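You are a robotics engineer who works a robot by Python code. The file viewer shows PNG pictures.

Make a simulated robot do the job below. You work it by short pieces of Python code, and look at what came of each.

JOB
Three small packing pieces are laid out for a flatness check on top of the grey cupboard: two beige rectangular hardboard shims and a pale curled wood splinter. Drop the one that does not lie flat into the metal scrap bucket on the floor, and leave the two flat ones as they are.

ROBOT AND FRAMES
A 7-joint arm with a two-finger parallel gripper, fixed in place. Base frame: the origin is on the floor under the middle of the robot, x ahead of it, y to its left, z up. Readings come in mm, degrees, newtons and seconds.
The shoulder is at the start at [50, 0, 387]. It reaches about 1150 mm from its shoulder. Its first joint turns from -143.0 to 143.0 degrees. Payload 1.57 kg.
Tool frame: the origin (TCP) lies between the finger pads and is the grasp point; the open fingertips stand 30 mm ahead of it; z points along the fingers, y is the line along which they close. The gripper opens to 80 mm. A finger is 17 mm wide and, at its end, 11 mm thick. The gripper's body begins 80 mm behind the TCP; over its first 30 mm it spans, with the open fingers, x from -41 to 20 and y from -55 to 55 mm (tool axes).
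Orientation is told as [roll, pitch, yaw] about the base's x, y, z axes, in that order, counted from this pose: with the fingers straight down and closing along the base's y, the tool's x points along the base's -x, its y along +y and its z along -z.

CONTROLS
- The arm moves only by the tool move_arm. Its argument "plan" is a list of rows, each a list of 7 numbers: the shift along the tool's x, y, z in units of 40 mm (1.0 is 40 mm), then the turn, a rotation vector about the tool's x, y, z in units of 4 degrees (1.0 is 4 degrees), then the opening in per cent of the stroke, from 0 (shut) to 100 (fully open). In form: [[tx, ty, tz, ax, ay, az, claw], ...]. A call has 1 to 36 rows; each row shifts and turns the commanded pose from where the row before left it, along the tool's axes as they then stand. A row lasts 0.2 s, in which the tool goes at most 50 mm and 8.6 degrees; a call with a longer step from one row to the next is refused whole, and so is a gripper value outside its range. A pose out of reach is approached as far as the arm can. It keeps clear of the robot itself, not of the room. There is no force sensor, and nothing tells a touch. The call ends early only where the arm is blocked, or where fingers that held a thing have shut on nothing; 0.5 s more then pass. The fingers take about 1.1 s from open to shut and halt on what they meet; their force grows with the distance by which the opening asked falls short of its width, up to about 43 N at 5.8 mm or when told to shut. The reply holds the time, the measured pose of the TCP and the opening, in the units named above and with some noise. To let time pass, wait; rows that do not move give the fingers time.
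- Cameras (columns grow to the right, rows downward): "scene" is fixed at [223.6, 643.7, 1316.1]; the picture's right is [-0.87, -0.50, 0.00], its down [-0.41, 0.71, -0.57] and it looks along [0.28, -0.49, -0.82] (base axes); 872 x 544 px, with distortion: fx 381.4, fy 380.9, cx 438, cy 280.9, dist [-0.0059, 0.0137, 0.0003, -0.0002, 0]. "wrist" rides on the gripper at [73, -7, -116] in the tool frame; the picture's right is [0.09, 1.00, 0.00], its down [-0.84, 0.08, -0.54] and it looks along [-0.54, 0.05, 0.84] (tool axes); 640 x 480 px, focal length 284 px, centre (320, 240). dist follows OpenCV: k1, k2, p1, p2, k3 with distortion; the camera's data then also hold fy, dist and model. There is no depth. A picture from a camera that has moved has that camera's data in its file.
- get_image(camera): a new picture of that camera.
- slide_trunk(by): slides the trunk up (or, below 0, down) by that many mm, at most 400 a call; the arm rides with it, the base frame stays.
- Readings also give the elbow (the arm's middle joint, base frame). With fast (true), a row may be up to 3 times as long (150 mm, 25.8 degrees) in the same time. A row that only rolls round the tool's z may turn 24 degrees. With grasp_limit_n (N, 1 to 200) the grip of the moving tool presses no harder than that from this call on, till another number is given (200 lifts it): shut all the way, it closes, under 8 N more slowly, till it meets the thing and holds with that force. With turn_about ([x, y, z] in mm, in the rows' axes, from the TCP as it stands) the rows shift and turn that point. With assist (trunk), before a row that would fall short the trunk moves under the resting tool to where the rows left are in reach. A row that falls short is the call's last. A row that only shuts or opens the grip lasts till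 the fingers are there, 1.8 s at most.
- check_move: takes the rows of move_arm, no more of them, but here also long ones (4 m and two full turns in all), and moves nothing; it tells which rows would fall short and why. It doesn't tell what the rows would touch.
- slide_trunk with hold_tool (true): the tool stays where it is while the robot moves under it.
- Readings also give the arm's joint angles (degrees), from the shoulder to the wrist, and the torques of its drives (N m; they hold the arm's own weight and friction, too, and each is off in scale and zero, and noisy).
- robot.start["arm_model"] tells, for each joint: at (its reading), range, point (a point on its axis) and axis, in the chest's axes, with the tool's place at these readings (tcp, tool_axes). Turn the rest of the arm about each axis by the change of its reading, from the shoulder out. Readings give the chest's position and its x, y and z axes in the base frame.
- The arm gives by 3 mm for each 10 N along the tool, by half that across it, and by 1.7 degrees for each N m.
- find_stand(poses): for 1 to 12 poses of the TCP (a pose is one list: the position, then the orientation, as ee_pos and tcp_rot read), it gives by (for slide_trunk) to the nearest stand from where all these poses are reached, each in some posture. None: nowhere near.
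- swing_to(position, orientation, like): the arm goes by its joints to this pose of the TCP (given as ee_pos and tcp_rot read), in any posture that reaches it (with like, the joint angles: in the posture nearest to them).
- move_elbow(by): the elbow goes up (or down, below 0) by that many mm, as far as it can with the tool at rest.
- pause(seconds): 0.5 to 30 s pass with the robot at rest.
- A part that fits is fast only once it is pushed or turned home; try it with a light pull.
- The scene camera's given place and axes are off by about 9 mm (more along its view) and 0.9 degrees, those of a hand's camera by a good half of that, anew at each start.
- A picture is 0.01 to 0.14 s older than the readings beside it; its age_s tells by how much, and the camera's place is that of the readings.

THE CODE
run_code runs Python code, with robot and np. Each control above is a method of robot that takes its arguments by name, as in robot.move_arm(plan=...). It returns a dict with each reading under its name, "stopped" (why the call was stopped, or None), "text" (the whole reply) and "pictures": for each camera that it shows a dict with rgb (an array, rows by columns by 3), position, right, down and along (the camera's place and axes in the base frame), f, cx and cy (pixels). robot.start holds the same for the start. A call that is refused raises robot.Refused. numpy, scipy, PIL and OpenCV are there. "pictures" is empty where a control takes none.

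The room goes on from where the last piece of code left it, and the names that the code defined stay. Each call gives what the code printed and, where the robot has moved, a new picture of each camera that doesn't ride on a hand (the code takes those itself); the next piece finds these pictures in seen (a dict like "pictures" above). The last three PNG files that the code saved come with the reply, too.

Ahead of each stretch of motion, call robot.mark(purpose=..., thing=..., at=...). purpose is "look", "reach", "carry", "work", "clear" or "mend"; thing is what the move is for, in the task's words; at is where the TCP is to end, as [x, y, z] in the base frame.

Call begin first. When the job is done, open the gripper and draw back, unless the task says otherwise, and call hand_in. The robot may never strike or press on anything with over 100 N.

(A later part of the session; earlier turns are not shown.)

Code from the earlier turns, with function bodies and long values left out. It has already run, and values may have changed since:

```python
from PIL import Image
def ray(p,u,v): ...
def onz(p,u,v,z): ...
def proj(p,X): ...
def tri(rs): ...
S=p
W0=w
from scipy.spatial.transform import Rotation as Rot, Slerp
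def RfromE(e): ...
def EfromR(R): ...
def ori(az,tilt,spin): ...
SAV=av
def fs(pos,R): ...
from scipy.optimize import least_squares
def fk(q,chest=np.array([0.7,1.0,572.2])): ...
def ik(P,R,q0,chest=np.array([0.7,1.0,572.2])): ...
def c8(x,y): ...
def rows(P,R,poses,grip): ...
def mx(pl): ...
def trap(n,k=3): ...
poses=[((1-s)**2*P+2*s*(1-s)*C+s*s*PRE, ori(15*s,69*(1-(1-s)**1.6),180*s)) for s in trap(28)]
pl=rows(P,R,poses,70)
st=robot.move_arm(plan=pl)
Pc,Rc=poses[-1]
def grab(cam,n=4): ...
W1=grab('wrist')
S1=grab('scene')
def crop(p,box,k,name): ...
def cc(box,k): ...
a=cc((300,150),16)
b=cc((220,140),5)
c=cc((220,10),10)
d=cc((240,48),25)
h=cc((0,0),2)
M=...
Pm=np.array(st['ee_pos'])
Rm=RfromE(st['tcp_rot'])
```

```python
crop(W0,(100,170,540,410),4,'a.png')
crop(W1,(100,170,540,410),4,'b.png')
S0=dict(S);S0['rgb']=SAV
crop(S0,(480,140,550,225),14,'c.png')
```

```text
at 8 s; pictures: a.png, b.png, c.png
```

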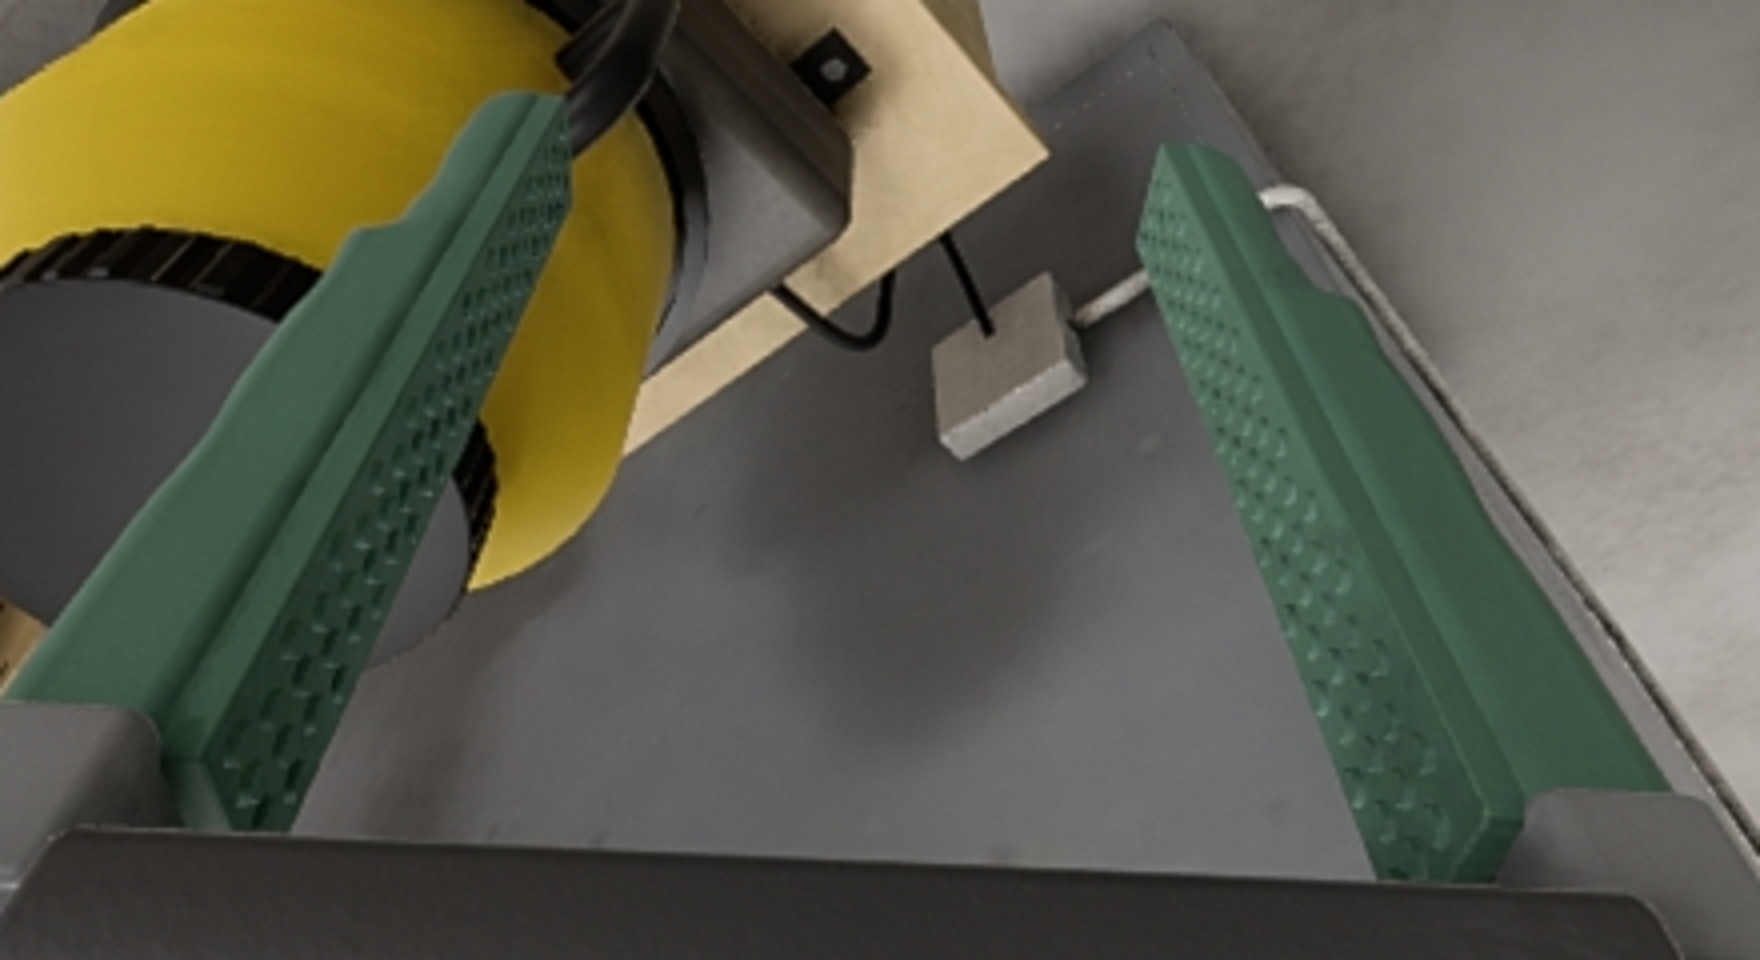

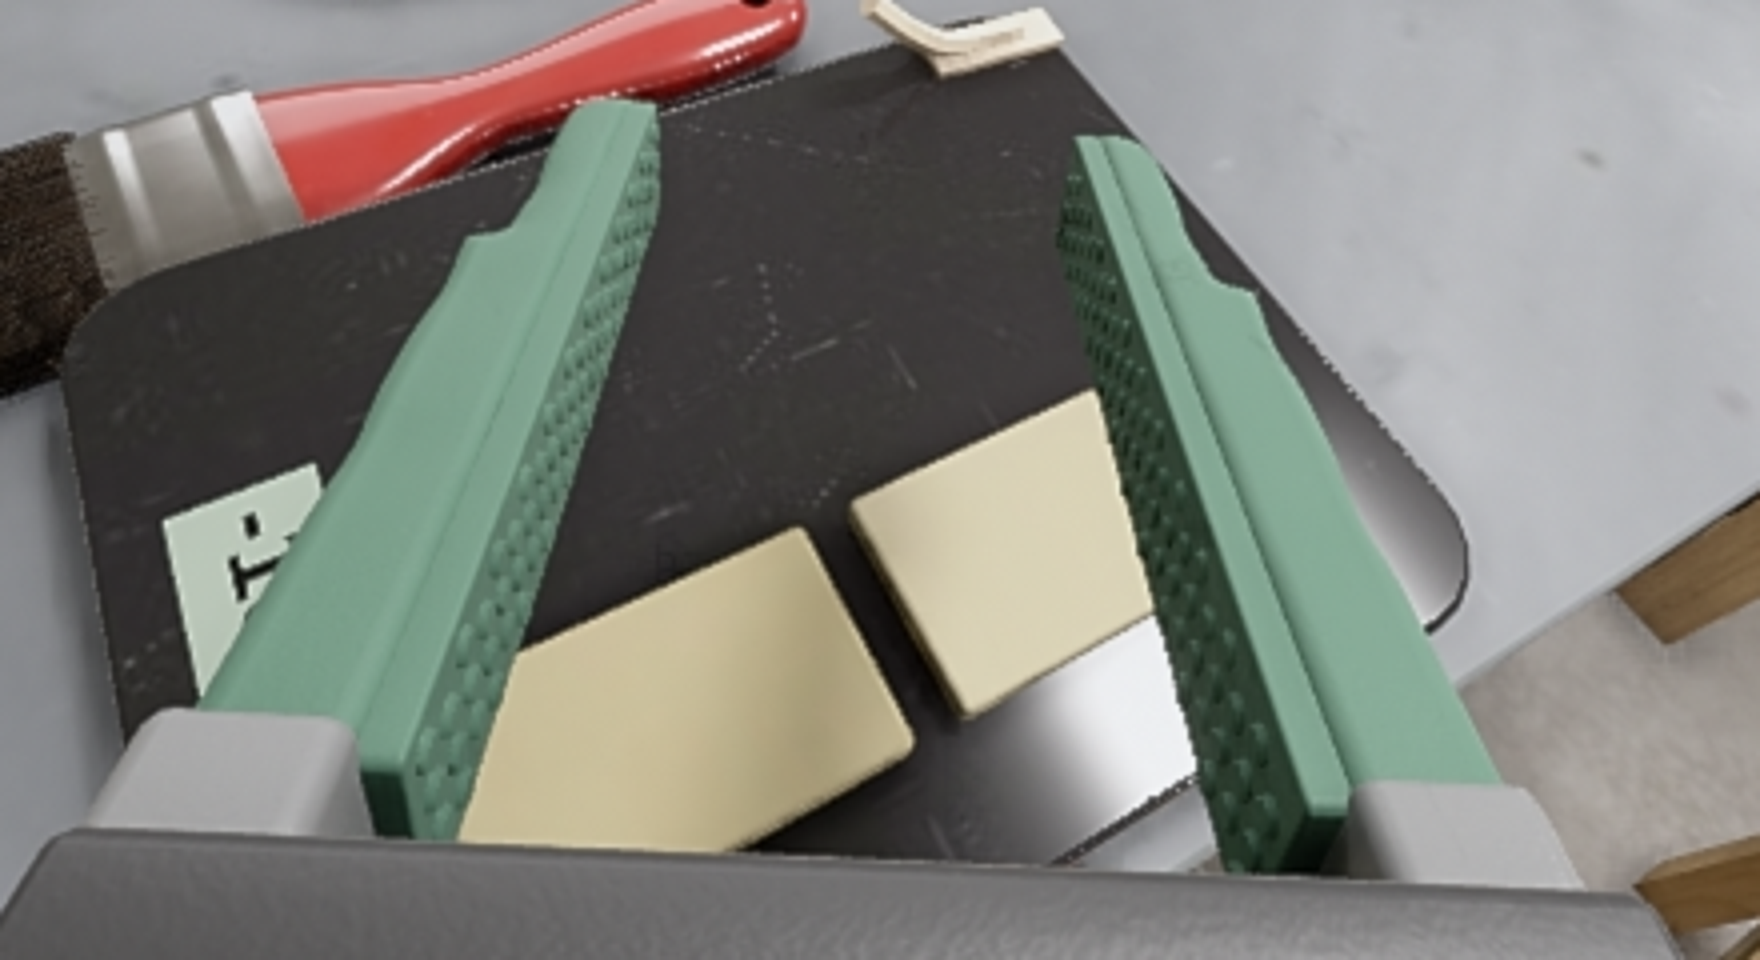

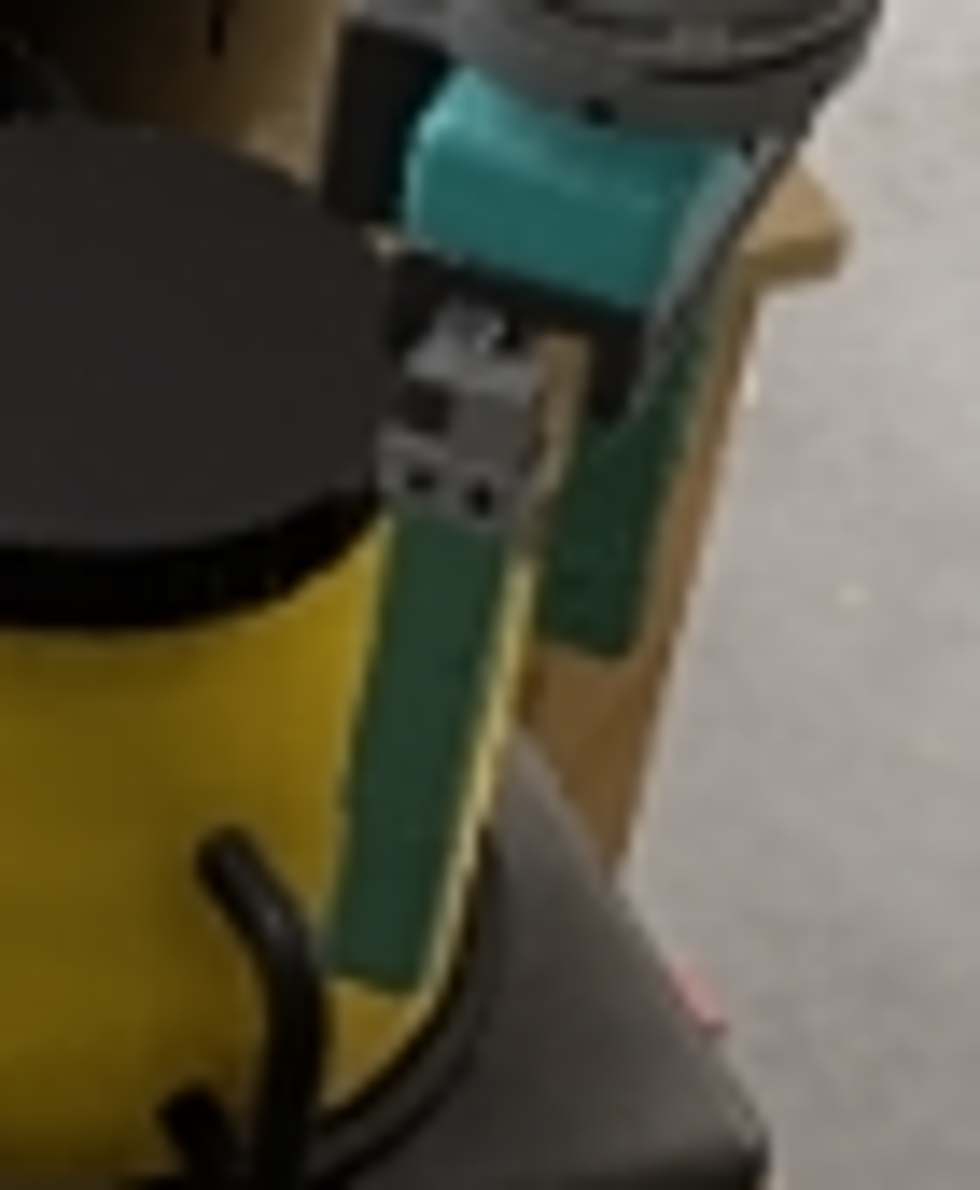

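```python
f4=cc((100,170),4); g=cc((480,140),14)
def camR(p):
    M_=np.array([p['right'],p['down'],p['along']]).T
    u,_,vt=np.linalg.svd(M_);return u@vt
P0=np.array(robot.start['ee_pos']);Rs0=RfromE(robot.start['tcp_rot'])
print(Rs0.T@(W0['position']-P0),Rm.T@(W1['position']-Pm))
tc=(Rs0.T@(W0['position']-P0)+Rm.T@(W1['position']-Pm))/2
Rcam=Rot.from_matrix([Rs0.T@camR(W0),Rm.T@camR(W1)]).mean().as_matrix()
def toolpose(W):
    R=camR(W)@Rcam.T; return W['position']-R@tc,R
TP=[toolpose(W0),toolpose(W1)]
def mk(base,pos,R):
    o={k:v for k,v in base.items() if k!='rgb'};o.update(position=pos,right=R[:,0],down=R[:,1],along=R[:,2]);return o
rv=lambda v:Rot.from_rotvec(np.radians(v)).as_matrix()
OBS={k:{1:v[0],'S':v[1]} for k,v in M.items() if k not in('A2','stand1','stand2')}
OBS.update({'st1':{0:f4(1049,153),'S':h(891,551)},'st2':{0:(197.5,11.5),'S':h(1099,498)},'bolt1':{0:f4(833,69),'S':h(937,511)},'bolt2':{0:(218.5,88.5),'S':h(1047,485)},'cb':{0:f4(1163,18),'S':h(807,725)}})
FW=[(79.9,-1,'tt',f4(566,97)),(79.9,-1,'tb',f4(572,203)),(79.9,1,'tt',f4(1163,143)),(79.9,1,'tb',f4(1136,246)),(79.9,-1,'r',f4(205,762)),(79.9,1,'r',f4(1490,820)),
(56,-1,'tt',f4(655,104)),(56,-1,'tb',f4(659,210)),(56,1,'tt',f4(1077,137)),(56,1,'tb',f4(1057,240)),(56,-1,'r',f4(402,770)),(56,1,'r',f4(1312,810))]
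FS=[(0,[8.5,50,30],g(412,997)),(0,[-8.5,50,30],g(322,975)),(0,[8.5,-41,30],g(625,662)),(1,[8.5,29,30],c(708,232)),(1,[8.5,-38,30],c(545,388)),(1,[-8.5,-38,30],c(598,473))]
SAMEZ=[['base_nl','base_nr','base_fr'],['A1','A3','B1','B2']]
def bundle(verbose=True):
    names=list(OBS);n=len(TP)
    def cams(x):
        C={'S':mk(S,S['position']+camR(S)@x[0:3],camR(S)@rv(x[3:6]))}
        t=tc+Rcam@x[6:9];Rr=Rcam@rv(x[9:12]);C['T']=mk(W0,t,Rr);T=[]
        for i,(P,R) in enumerate(TP):
            e=x[16+6*i:22+6*i];P=P+e[:3];R=R@rv(e[3:]);T.append((P,R))
            C[i]=mk(W0,P+R@t,R@Rr)
        return C,T
    def res(x):
        C,T=cams(x);X=dict(zip(names,x[16+6*n:].reshape(-1,3)))
        r=[x[0:3]/[6,6,10],x[3:6]/.6,x[6:9]/[3,3,5],x[9:12]/.35,[(x[12]-.8)/.5,(x[13]-8.5)/.5,(x[14]-8.5)/1.5,(x[15]+70)/20]]
        for i in range(n): r.append(x[16+6*i:22+6*i]/[.6,.6,.6,.12,.12,.12])
        for gap,s,k,px in FW:
            y=s*(gap/2+x[12]);L={'tt':[x[13],y,30],'tb':[-x[13],y,30],'r':[x[14],y,x[15]]}[k]
            r.append((proj(C['T'],L)-px)/.7)
        for i,L,px in FS: r.append((proj(C['S'],T[i][0]+T[i][1]@np.array(L))-px)/.7)
        for k in names:
            for cn,px in OBS[k].items(): r.append((proj(C[cn],X[k])-px)/.6)
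        r.append([X['cb'][2]/3])
        for grp in SAMEZ:
            z=np.array([X[k][2] for k in grp]);r.append((z-z.mean())/.5)
        return np.concatenate(r)
    x0=np.r_[np.zeros(12),.8,8.5,8.5,-70,np.zeros(6*n)]
    C,_=cams(x0)
    x0=np.r_[x0,np.concatenate([tri([ray(C[cn],*px) for cn,px in OBS[k].items()])[0] for k in names])]
    s=least_squares(res,x0,loss='soft_l1',f_scale=2)
    sd=np.sqrt(np.diag(np.linalg.inv(s.jac.T@s.jac)))
    C,T=cams(s.x);X=dict(zip(names,s.x[16+6*n:].reshape(-1,3)))
    if verbose:
        print('cost',s.cost,len(s.fun)-len(s.x));print(s.x[:16]);print(s.x[16:16+6*n])
        for k,e in zip(names,sd[16+6*n:].reshape(-1,3)): print(k,X[k],e,[np.linalg.norm(proj(C[cn],X[k])-px).round(1).item() for cn,px in OBS[k].items()])
    return C,T,X
C,T,X=bundle()
```

```text
[  72.9   -6.7 -115.3] [  71.9   -6.7 -116.6]
cost 12.511031647880792 59
[ -3.3  -4.   -4.5   0.3   0.5   1.    1.4  -3.3   2.6  -0.1   0.3   0.4
   0.8   8.3   7.9 -69.2]
[-0.1 -0.2  0.2 -0.  -0.1 -0.   0.1  0.2 -0.2 -0.   0.   0. ]
tip [945.3 113.3 943.3] [1.9 0.9 1.6] [0.1, 0.1]
base_nl [951.6  96.1 922.2] [1.9 0.9 1.5] [0.0, 0.1]
base_nr [975.6  70.9 922.2] [2.1 0.9 1.6] [0.2, 0.3]
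base_fr [985.1  78.5 922.2] [2.2 1.  1.6] [0.1, 0.1]
A1 [840.9  84.  924.3] [1.  0.8 1.2] [0.0, 0.2]
A3 [812.1  56.3 924.1] [1.  0.8 1.2] [0.1, 0.3]
B1 [834.3  90.7 924.3] [1.  0.8 1.2] [0.0, 0.2]
B2 [805.7  62.5 924.2] [1.  0.8 1.2] [0.1, 0.3]
hole [971.4 149.2 913.4] [2.  1.  1.7] [0.1, 0.2]
spot [1034.6  278.2  899.9] [2.1 1.3 1.7] [0.2, 0.3]
st1 [528.2  61.8 415.5] [2.1 1.5 3.7] [0.6, 1.0]
st2 [ 290.1 -175.6  419.1] [1.4 2.5 5.6] [0.1, 0.2]
bolt1 [496.8 -31.7 422. ] [1.9 1.4 3.7] [0.0, 0.0]
bolt2 [ 368.9 -158.1  423.4] [1.5 2.3 5.5] [0.1, 0.3]
cb [609.  219.6   0. ] [2.8 2.7 2.8] [0.6, 0.7]
at 8 s; pictures: none, as the robot has not moved
```

```python
# where the underside of the gripper body begins, from the two scene pictures
for nm,i,px in [('motor front low',1,c(1218,425)),('motor back low',1,c(1370,365)),('rail low',1,c(1088,370)),('motor0',0,g(318,208)),('motor0 top',0,g(340,20))]:
    o,r=ray(C['S'],*px);P_,R_=T[i];o=R_.T@(o-P_);r=R_.T@r
    print(nm,[ (o+r*(y-o[1])/r[1]) for y in (10,14,20,35)])
G=np.array([949,109,938.])
def lin(P,R,P2,R2,n,k=2):
    sl=Slerp([0,1],Rot.from_matrix([R,R2]))
    return [(P+(P2-P)*s,sl(min(s,1)).as_matrix()) for s in trap(n,k)]
for az in (5,-3,-10,-17):
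    for spin in (170,160,150):
        for tilt in (64,67,70,73,76):
            R2=ori(az,tilt,spin);P2=G-R2[:,2]*21
            t=robot.check_move(plan=rows(Pm,Rm,lin(Pm,Rm,P2,R2,10),40))['text']
            if t.startswith('every'):
                print(az,spin,tilt,P2);break
        else: print(az,spin,'none',t[:300])
```

```text
motor front low [array([-46. ,  10. , -66.3]), array([-47.1,  14. , -63.7]), array([-48.7,  20. , -59.7]), array([-52.9,  35. , -49.9])]
motor back low [array([ -44.8,   10. , -102.4]), array([ -45.9,   14. , -100. ]), array([-47.5,  20. , -96.4]), array([-51.6,  35. , -87.3])]
rail low [array([-30.5,  10. , -45.8]), array([-31.5,  14. , -43.1]), array([-33.,  20., -39.]), array([-36.9,  35. , -28.7])]
motor0 [array([-40.7,  10. , -79. ]), array([-39.5,  14. , -82.1]), array([-37.6,  20. , -86.7]), array([-32.8,  35. , -98.3])]
motor0 top [array([ -41.9,   10. , -111.1]), array([ -40.7,   14. , -114. ]), array([ -38.8,   20. , -118.4]), array([ -34. ,   35. , -129.2])]
5 170 70 [929.3 107.3 945.2]
5 160 70 [929.3 107.3 945.2]
5 150 70 [929.3 107.3 945.2]
-3 170 76 [928.7 110.1 943.1]
-3 160 70 [929.3 110.  945.2]
-3 150 70 [929.3 110.  945.2]
-10 170 none would fall short: row 8, 9, 10 (row 8: joint 7 at its end (1 is at the shoulder); short by 14.0 mm and 3.0 degrees; another posture of the arm reaches the last pose; with assist the robot looks for a place from which the rows are in reach)
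-10 160 76 [928.9 112.5 943.1]
-10 150 73 [929.2 112.5 944.1]
-17 170 none would fall short: row 6, 7, 8, 9, 10 (row 6: joint 7 at its end (1 is at the shoulder); short by 5.0 mm and 2.0 degrees; another posture of the arm reaches the last pose; with assist the robot looks for a place from which the rows are in reach)
-17 160 none would fall short: row 8, 9, 10 (row 8: joint 7 at its end (1 is at the shoulder); short by 14.0 mm and 4.0 degrees; another posture of the arm reaches the last pose; with assist the robot looks for a place from which the rows are in reach)
-17 150 none would fall short: row 9, 10 (row 9: joint 7 at its end (1 is at the shoulder); short by 6.0 mm and 2.0 degrees; another posture of the arm reaches the last pose; with assist the robot looks for a place from which the rows are in reach)
at 8 s; pictures: scene
```

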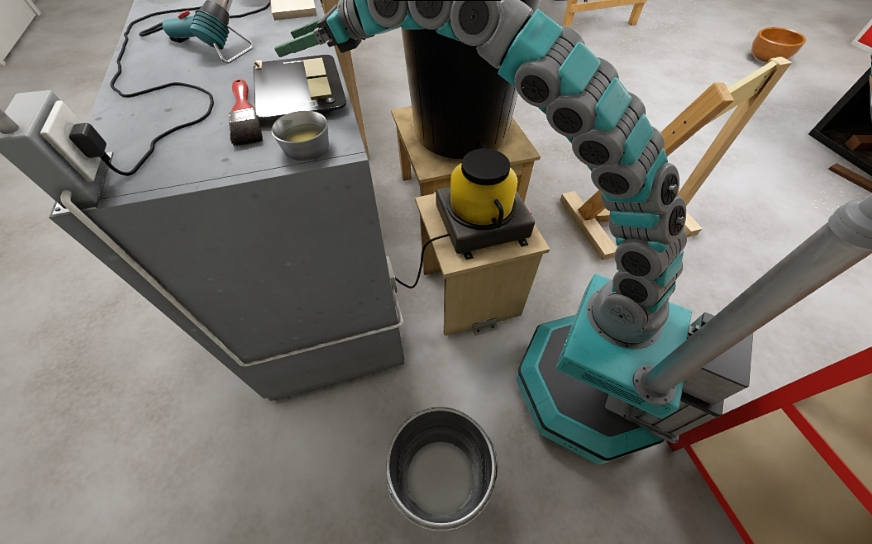

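```python
Rg=ori(-3,70,153);G=np.array([947.5,111,940.])
Pg=G-Rg[:,2]*20
P2=Pg-Rg[:,2]*45
print(Pg,P2)
robot.mark(purpose='reach',thing='pale curled wood splinter',at=Pg.tolist())
ps=lin(Pc,Rc,P2,Rg,8)
pl=rows(Pc,Rc,ps,30)
print(mx(pl),robot.check_move(plan=pl+rows(P2,Rg,lin(P2,Rg,Pg,Rg,5),30))['text'])
st=robot.move_arm(plan=pl);print(st['text'])
Pc,Rc=P2,Rg
W2=grab('wrist',8);S2=grab('scene')
print(toolpose(W2)[0],EfromR(toolpose(W2)[1]),EfromR(Rg))
Image.fromarray(W2['rgb']).resize((1280,960),Image.BICUBIC).save('w.png')
crop(W2,(275,155,395,245),12,'a.png')
crop(S2,(220,10,360,130),10,'c.png')
```

```text
[928.7 112.  946.8] [886.5 114.2 962.2]
(np.float64(11.138118242532265), np.float64(4.435642354029353)) every row is in reach
t: 10.8
ee_pos: [886.1, 113.9, 964.5]
tcp_rot: [51.1, 56.9, -126.8]
finger_gap: 24.0
joint angles: [-22.3, 14.4, 5.4, 5.8, -27.7, 15.0, 172.0]
joint torques: [1.51, -14.19, -2.0, -5.0, -0.35, -0.33, 0.0]
elbow: [417.2, 85.6, 984.6]
joints allow a turn about the tool's z of: [20.0, -350.0]
trunk travel left (down, up): [-207.0, 3.0]
chest position: [1.7, 0.3, 571.5]
chest axes: [[1.0, -0.0002, -0.0026], [0.0002, 1.0, -0.0017], [0.0026, 0.0017, 1.0]]
[885.3 113.2 964.2] [  51.2   57.  -126.8] [  51.3   56.9 -126.9]
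at 11 s; pictures: scene, w.png, a.png, c.png
```

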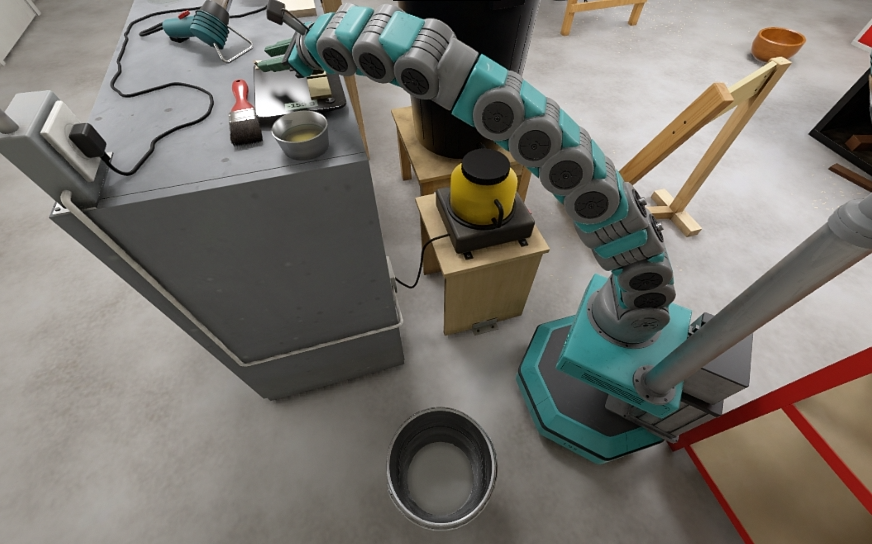

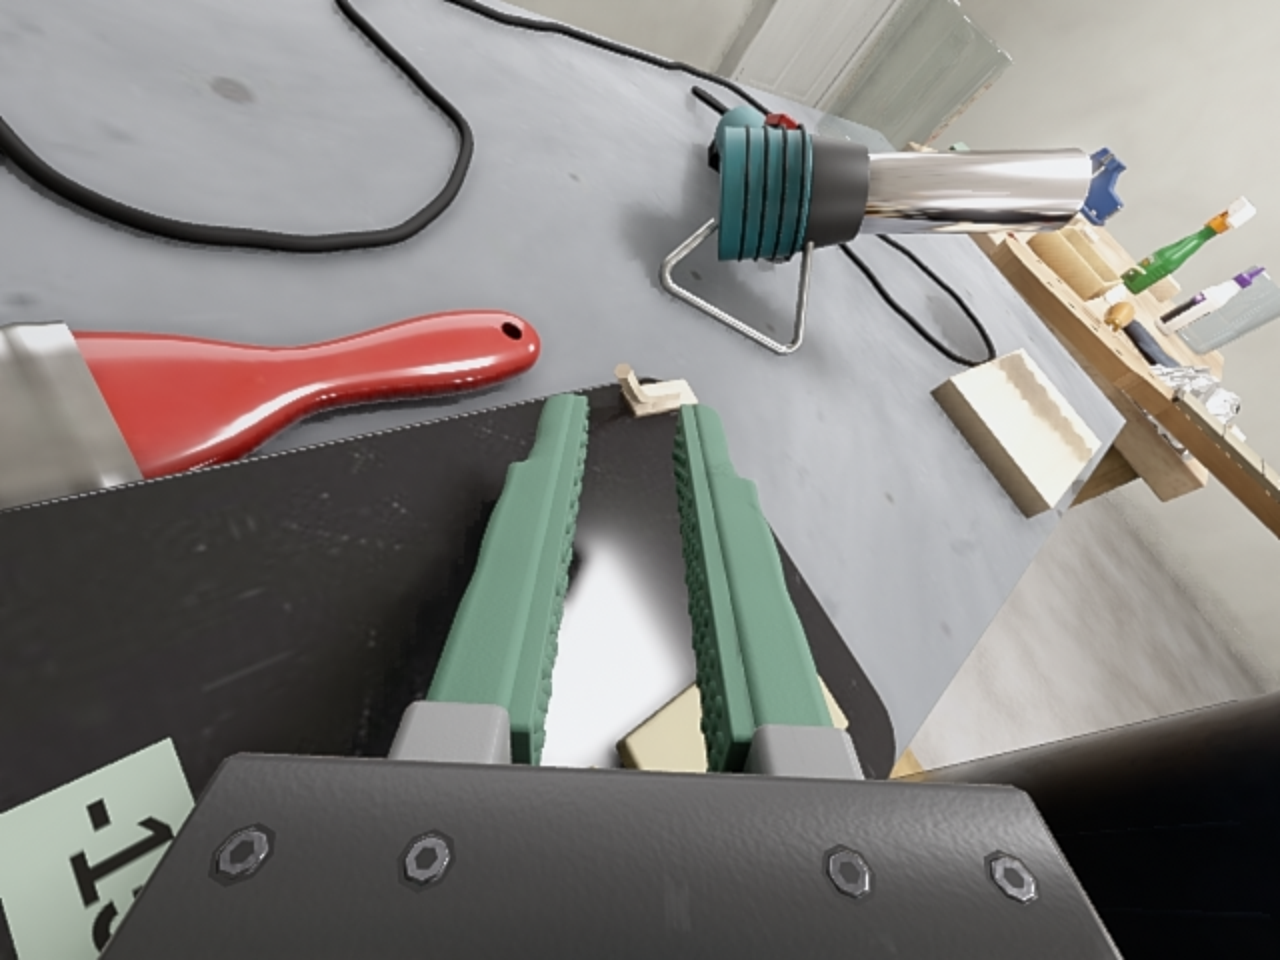

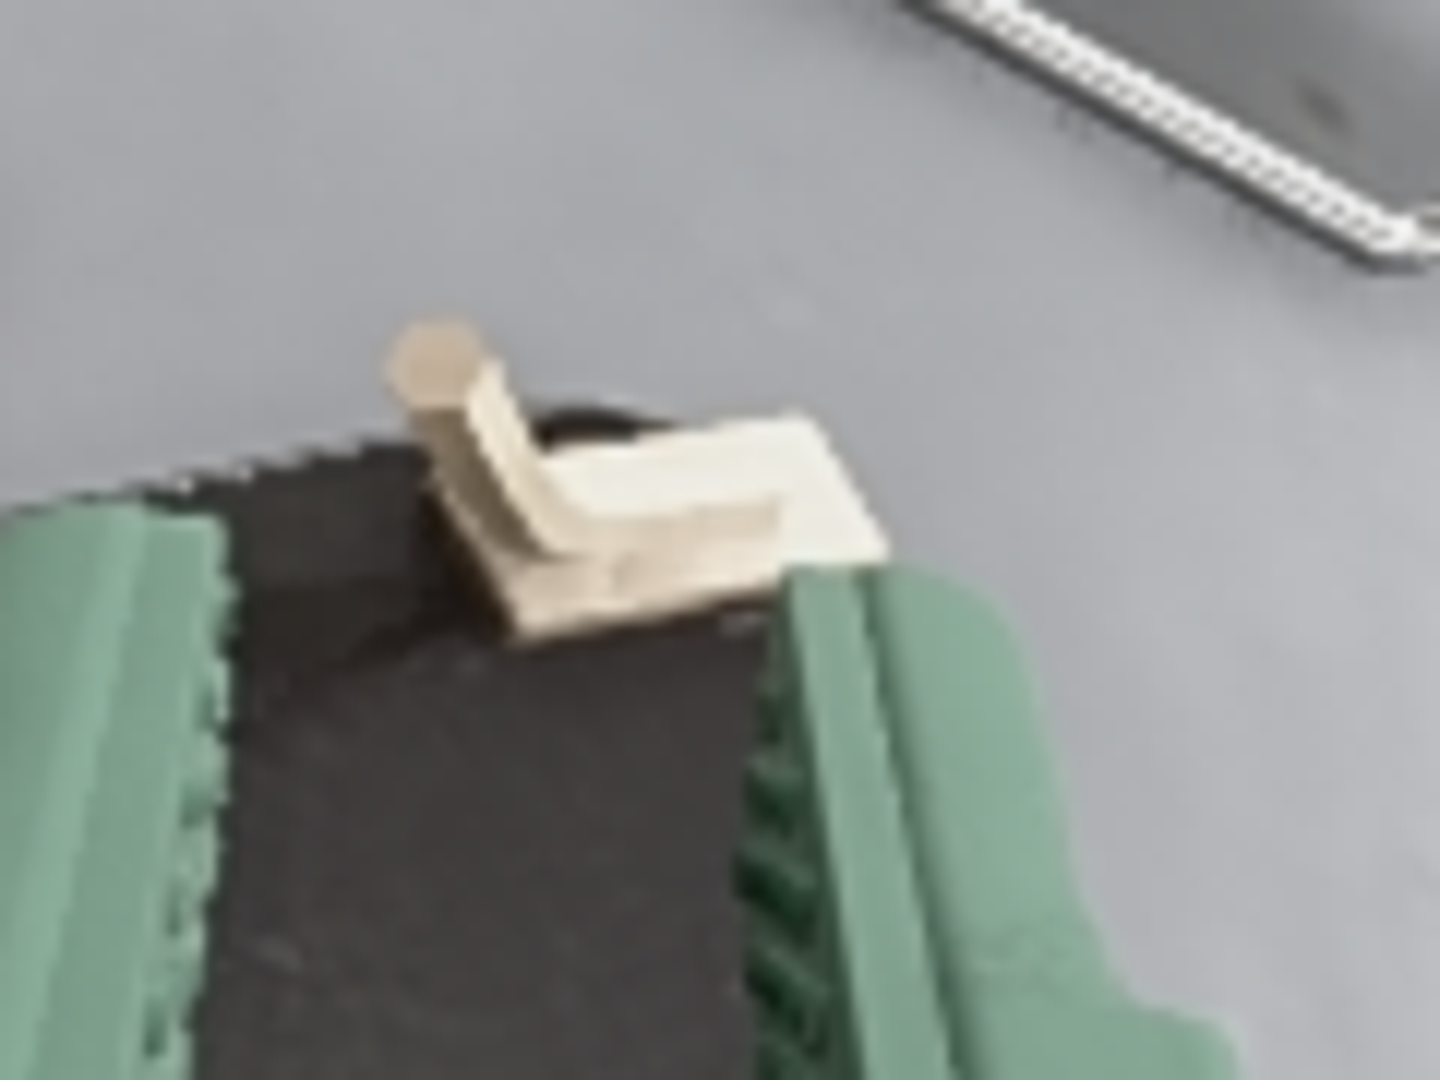

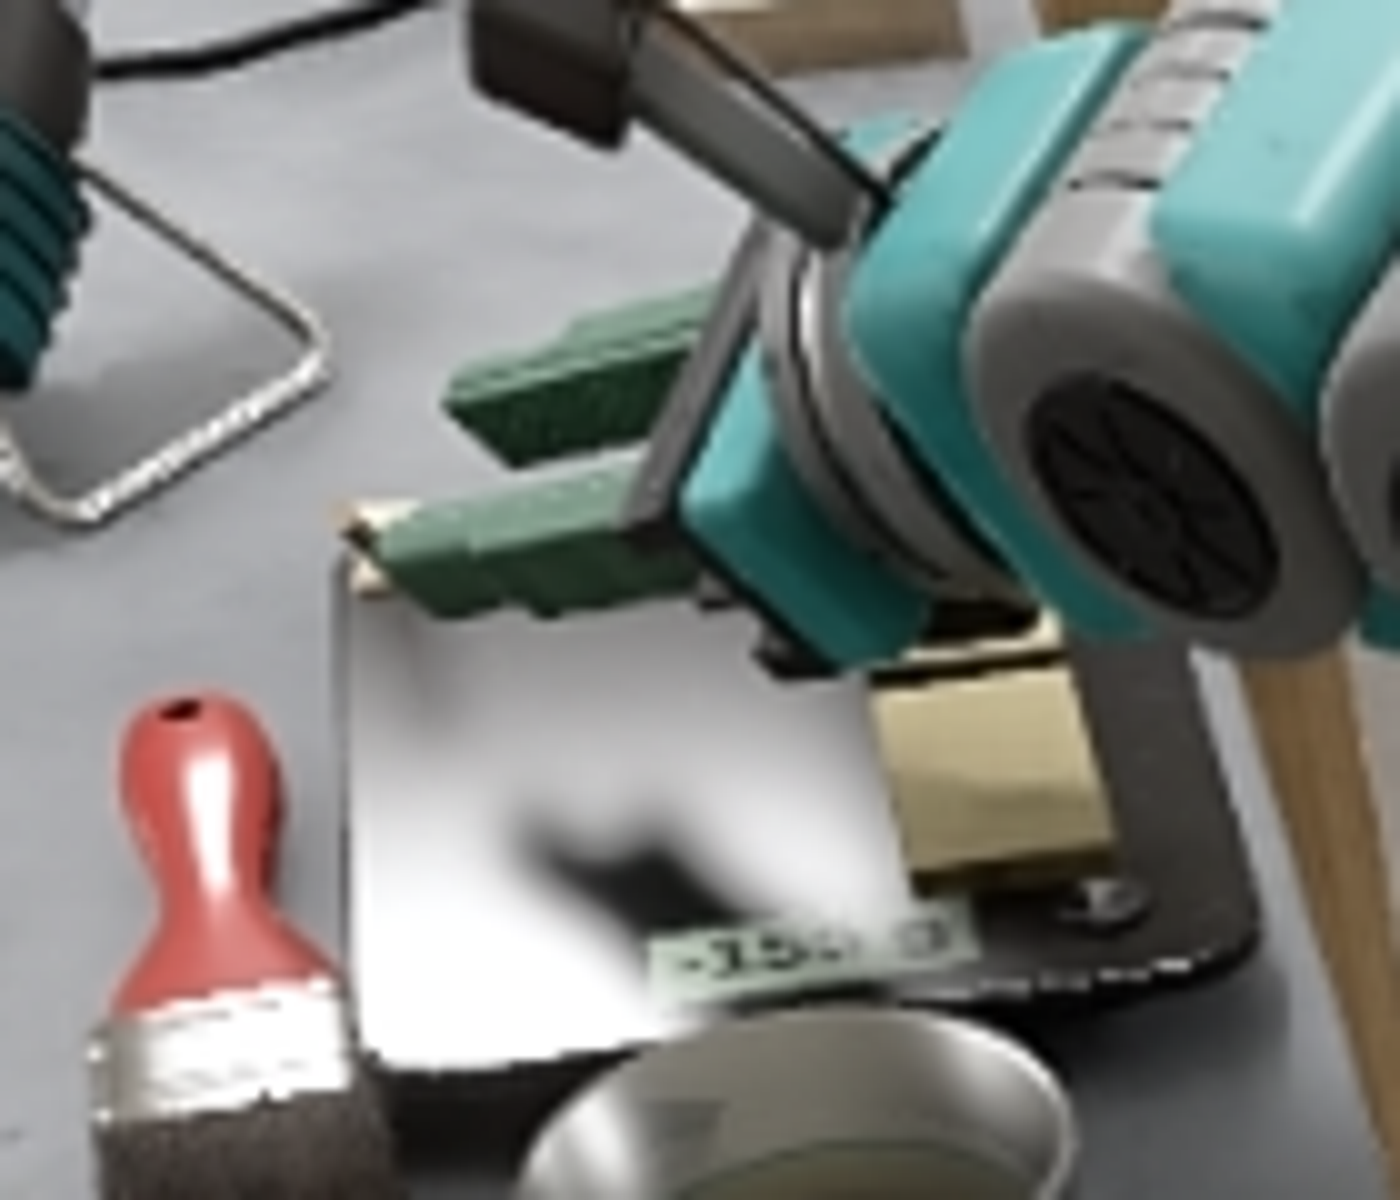

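```python
a2=cc((275,155),12)
TP.append(toolpose(W2))
OBS['tip'][2]=a2(437,364);OBS['base_nl'][2]=a2(520,632);OBS['base_fr'][2]=a2(803,412);OBS['base_nr'][2]=a2(895,558)
OBS['hole'][2]=h(512,331);OBS['spot'][2]=h(232,90);OBS['A1'][2]=h(621,743)
OBS['disp1']={1:f4(316,463),2:h(171,738),'S':c(648,940)}
OBS['scr']={1:a(875,575),2:a2(742,622)}
OBS['bend']={1:a(575,482),2:a2(565,508)}
OBS['spot2']={1:b(1023,19),2:a2(1322,103)}
OBS['spot3']={1:f4(1590,157),2:h(890,497)}
SAMEZ+= [['disp1','scr'],['spot','spot2','spot3']]
FW+=[(24,-1,'tt',a2(222,519)),(24,1,'tt',a2(785,568))]
FS+=[(2,[8.5,13,30],c(442,404)),(2,[-8.5,13,30],c(512,468)),(2,[-8.5,-22,30],c(442,620))]
C,T,X=bundle()
Pt,Rt=T[2]
for k in ('tip','bend','base_nl','base_nr','base_fr'): print(k,Rt.T@(X[k]-Pt))
print('scale edge',[onz(C[2],*h(*q),X['scr'][2]) for q in [(0,512),(300,445),(540,396)]])
print(Pt,Pc)
```

```text
cost 17.601936950489637 95
[ -2.7  -3.7  -5.    0.3   0.4   1.    1.4  -3.3   2.8  -0.1   0.3   0.4
   0.8   8.2   7.9 -69. ]
[-0.1 -0.2  0.1 -0.  -0.1 -0.  -0.   1.   0.   0.   0.1 -0.   0.1 -0.7
 -0.2  0.  -0.   0. ]
tip [945.5 114.1 943.5] [1.4 0.7 1.2] [0.2, 0.1, 0.2]
base_nl [952.6  97.3 921.8] [1.3 0.7 1.1] [0.3, 0.4, 0.3]
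base_nr [976.2  71.5 921.9] [1.5 0.8 1.1] [0.3, 0.3, 0.2]
base_fr [985.8  79.5 921.8] [1.6 0.8 1.1] [0.2, 0.2, 0.3]
A1 [840.9  85.2 923.9] [0.8 0.7 1. ] [0.6, 0.4, 0.6]
A3 [812.3  57.  923.9] [0.8 0.8 1. ] [0.0, 0.2]
B1 [834.5  91.5 924. ] [0.9 0.7 1. ] [0.1, 0.3]
B2 [805.8  63.2 923.9] [0.8 0.8 1. ] [0.1, 0.3]
hole [971.3 149.8 913.6] [1.6 0.7 1.4] [0.2, 0.3, 0.2]
spot [1034.8  279.   899.7] [1.7 1.1 1.2] [0.2, 0.3, 0.2]
st1 [528.3  62.  415.1] [2.1 1.5 3.6] [0.6, 1.0]
st2 [ 290.2 -175.5  419.2] [1.4 2.5 5.5] [0.1, 0.3]
bolt1 [496.9 -31.5 421.6] [1.9 1.4 3.7] [0.0, 0.1]
bolt2 [ 369.  -158.   423.2] [1.4 2.3 5.4] [0.1, 0.3]
cb [608.7 219.9  -0.1] [2.7 2.5 2.8] [0.6, 0.7]
disp1 [820.7 175.9 918.9] [0.8 0.7 1.1] [0.1, 0.1, 0.1]
scr [966.6  80.7 918.8] [1.5 0.8 1.2] [0.1, 0.0]
bend [958.2  98.5 927.6] [1.8 0.8 1.6] [0.3, 0.2]
spot2 [1098.6   13.6  899.7] [2.6 1.2 1.3] [0.2, 0.2]
spot3 [1010.7  -70.2  899.8] [2.  1.6 1.3] [0.2, 0.3]
tip [ 3.  -3.4 63.3]
bend [-13.    5.3  81.3]
base_nl [-20.2   3.4  78.2]
base_nr [-23.6  29.2 101.4]
base_fr [-17.1  23.  110.1]
scale edge [array([850.6, 222.3, 918.8]), array([889.2, 185.7, 918.8]), array([942.5, 132.8, 918.8])]
[885.5 112.5 964.1] [886.5 114.2 962.2]
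at 11 s; pictures: none, as the robot has not moved
```

```python
Pg=Pc+Rc@np.array([0,-1.8,47])
pl=rows(Pc,Rc,lin(Pc,Rc,Pg,Rc,6),25)
t=robot.check_move(plan=pl)['text'];print(t)
if t.startswith('every'):
    robot.mark(purpose='reach',thing='pale curled wood splinter',at=Pg.tolist())
    st=robot.move_arm(plan=pl);print(st['text'])
    Pc=Pg
    W3=grab('wrist',6);S3=grab('scene')
    print(toolpose(W3)[0],Pc)
    crop(W3,(275,170,395,260),12,'a.png')
    crop(S3,(220,10,360,130),10,'c.png')
    Pt,Rt=toolpose(W3)
    for k in ('tip','bend','base_nl'):
        L=Rt.T@(X[k]-Pt);print(k,L,(proj(C['T'],L)+.5-[275,170])*12)
```

```text
every row is in reach
t: 12.6
ee_pos: [928.9, 114.1, 948.6]
tcp_rot: [51.1, 56.9, -126.8]
finger_gap: 19.9
joint angles: [-15.0, 20.9, 1.8, -3.3, -16.3, 20.5, 164.6]
joint torques: [0.27, -16.34, -1.79, -4.97, -0.26, -0.56, -0.02]
elbow: [485.5, 98.2, 908.8]
joints allow a turn about the tool's z of: [0.0, -340.0]
trunk travel left (down, up): [-207.0, 3.0]
chest position: [1.9, 0.4, 571.2]
chest axes: [[1.0, 0.0003, -0.003], [-0.0003, 1.0, -0.0017], [0.003, 0.0017, 1.0]]
[928.9 113.6 948.4] [930.4 113.5 945.4]
tip [ 1.5 -0.7 17.2] [476.8 629.3]
bend [-14.5   8.   35.3] [627.1 742.8]
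base_nl [-21.7   6.1  32.1] [576.  892.5]
at 13 s; pictures: scene, a.png, c.png
```

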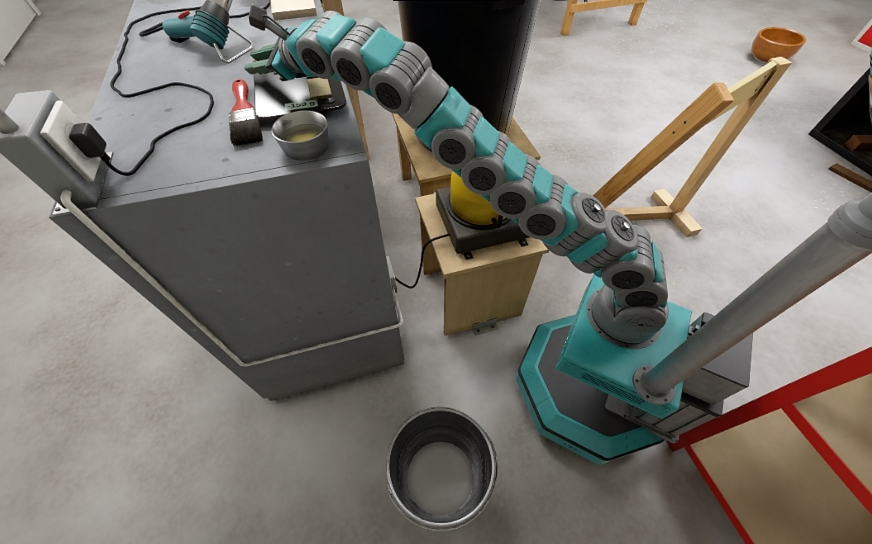

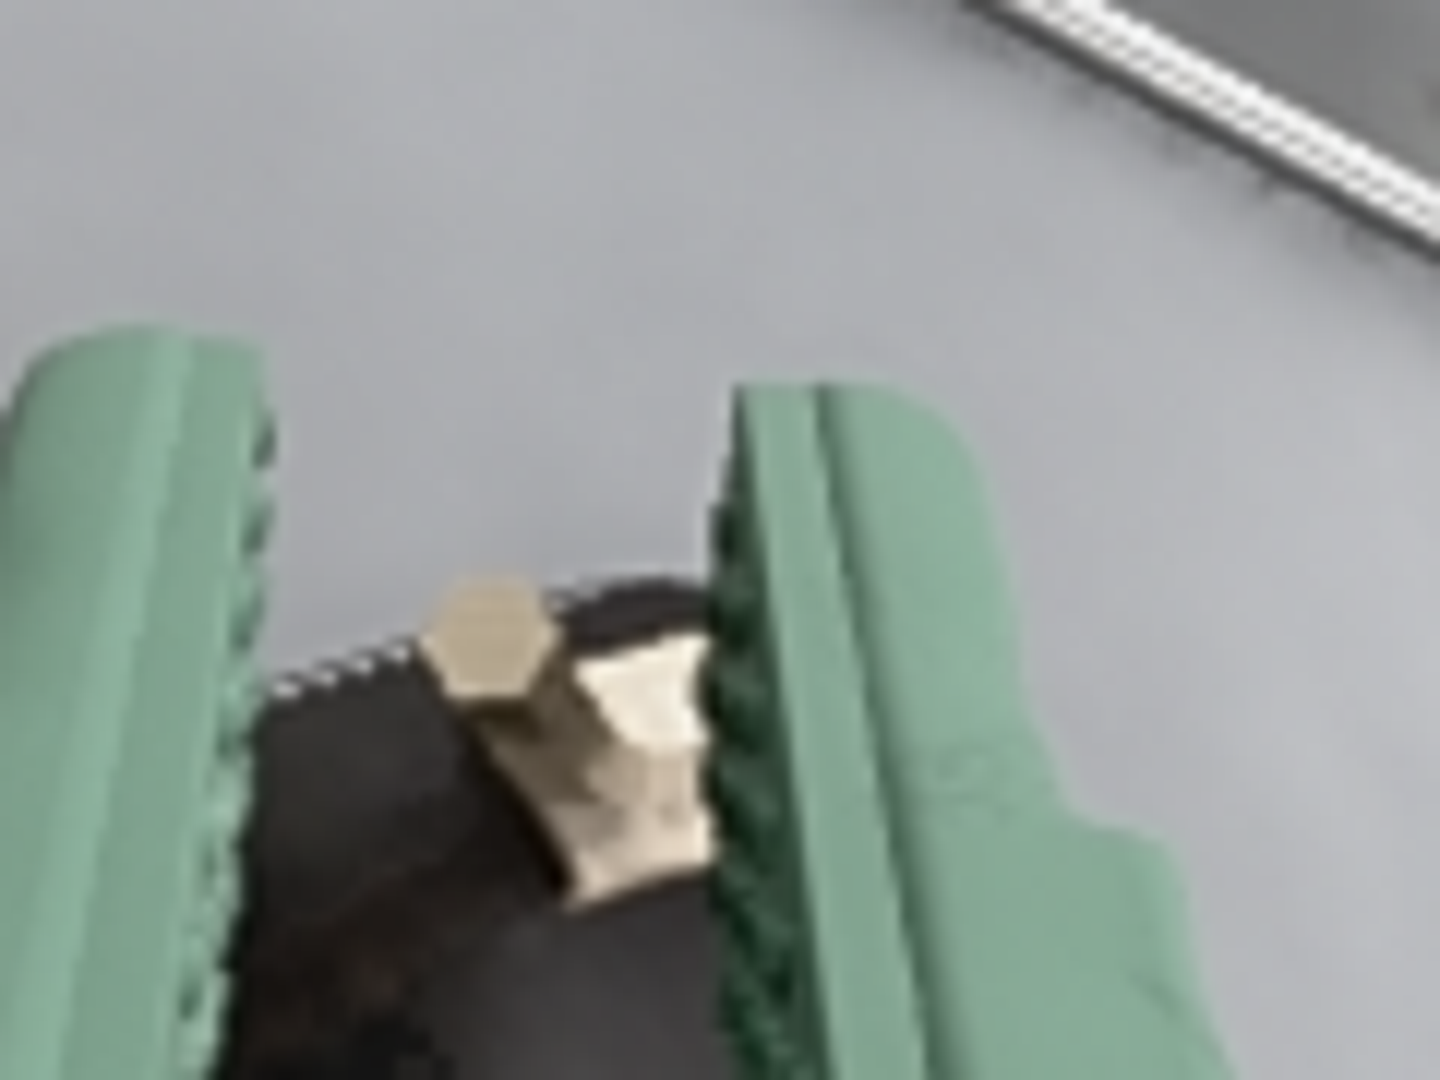

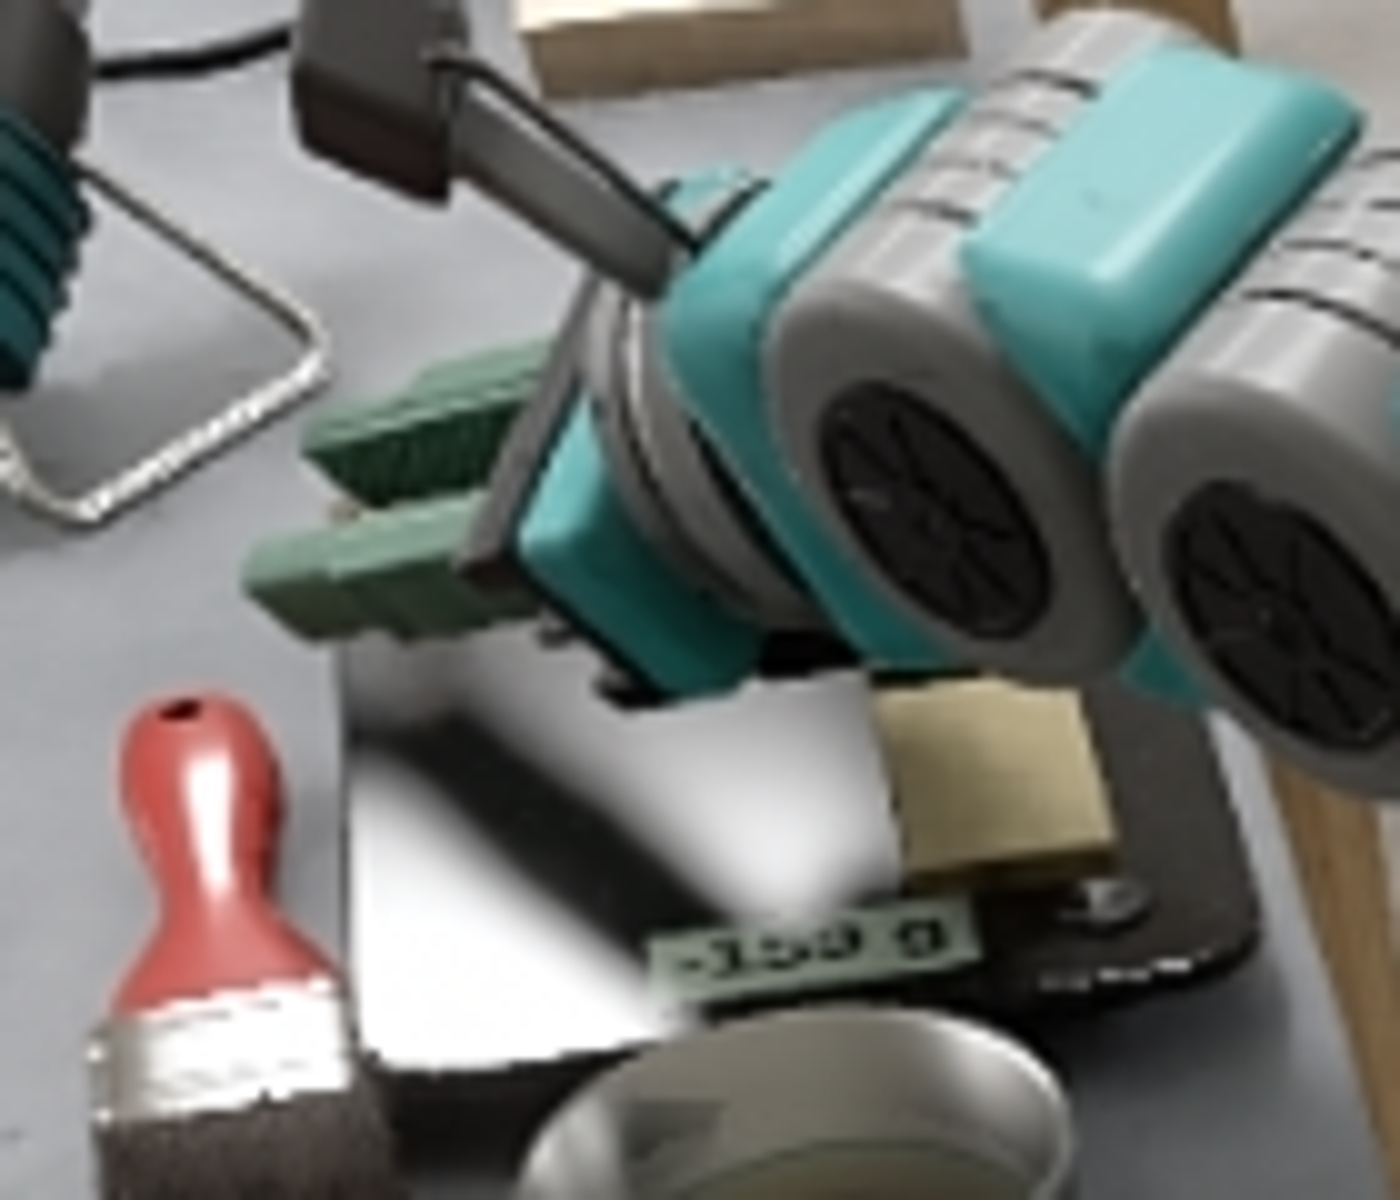

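```python
st=robot.move_arm(plan=[[0,0,0,0,0,0,0]],grasp_limit_n=20);print(st['text'])
W4=grab('wrist',4);S4=grab('scene')
crop(W4,(275,170,395,260),12,'a.png')
crop(S4,(220,10,360,130),10,'c.png')
PL=Pc+np.array([-50,0,45.])
pl=rows(Pc,Rc,lin(Pc,Rc,PL,Rc,6),0)
t=robot.check_move(plan=pl)['text'];print(t)
if st['finger_gap']>1.5 and t.startswith('every'):
    robot.mark(purpose='carry',thing='pale curled wood splinter',at=[298,495,270])
    st=robot.move_arm(plan=pl);print(st['text']);Pc=PL
    W5=grab('wrist',4)
    Image.fromarray(W5['rgb']).resize((1280,960),Image.BICUBIC).save('w.png')
```

```text
t: 14.8
ee_pos: [930.0, 112.9, 951.0]
tcp_rot: [52.3, 56.9, -126.3]
finger_gap: 5.2
joint angles: [-14.4, 21.1, 1.3, -3.5, -17.1, 20.5, 165.2]
joint torques: [-0.28, -7.02, -2.03, 6.53, 0.71, 2.35, 0.05]
elbow: [485.0, 98.5, 908.4]
joints allow a turn about the tool's z of: [0.0, -340.0]
trunk travel left (down, up): [-207.0, 3.0]
chest position: [1.5, 0.2, 571.5]
chest axes: [[1.0, 0.0, -0.0022], [0.0, 1.0, -0.0015], [0.0022, 0.0015, 1.0]]
every row is in reach
t: 16.5
ee_pos: [880.2, 112.8, 991.6]
tcp_rot: [51.2, 56.7, -127.0]
finger_gap: 5.2
joint angles: [-19.8, 23.5, 3.8, -10.7, -15.8, 27.4, 158.2]
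joint torques: [0.47, -15.44, -1.29, -3.08, -0.18, -0.62, 0.0]
elbow: [480.4, 112.1, 898.3]
joints allow a turn about the tool's z of: [10.0, -340.0]
trunk travel left (down, up): [-207.0, 3.0]
chest position: [1.8, 0.4, 571.2]
chest axes: [[1.0, 0.0, -0.0029], [0.0, 1.0, -0.0018], [0.0029, 0.0018, 1.0]]
at 16 s; pictures: scene, a.png, c.png, w.png
```

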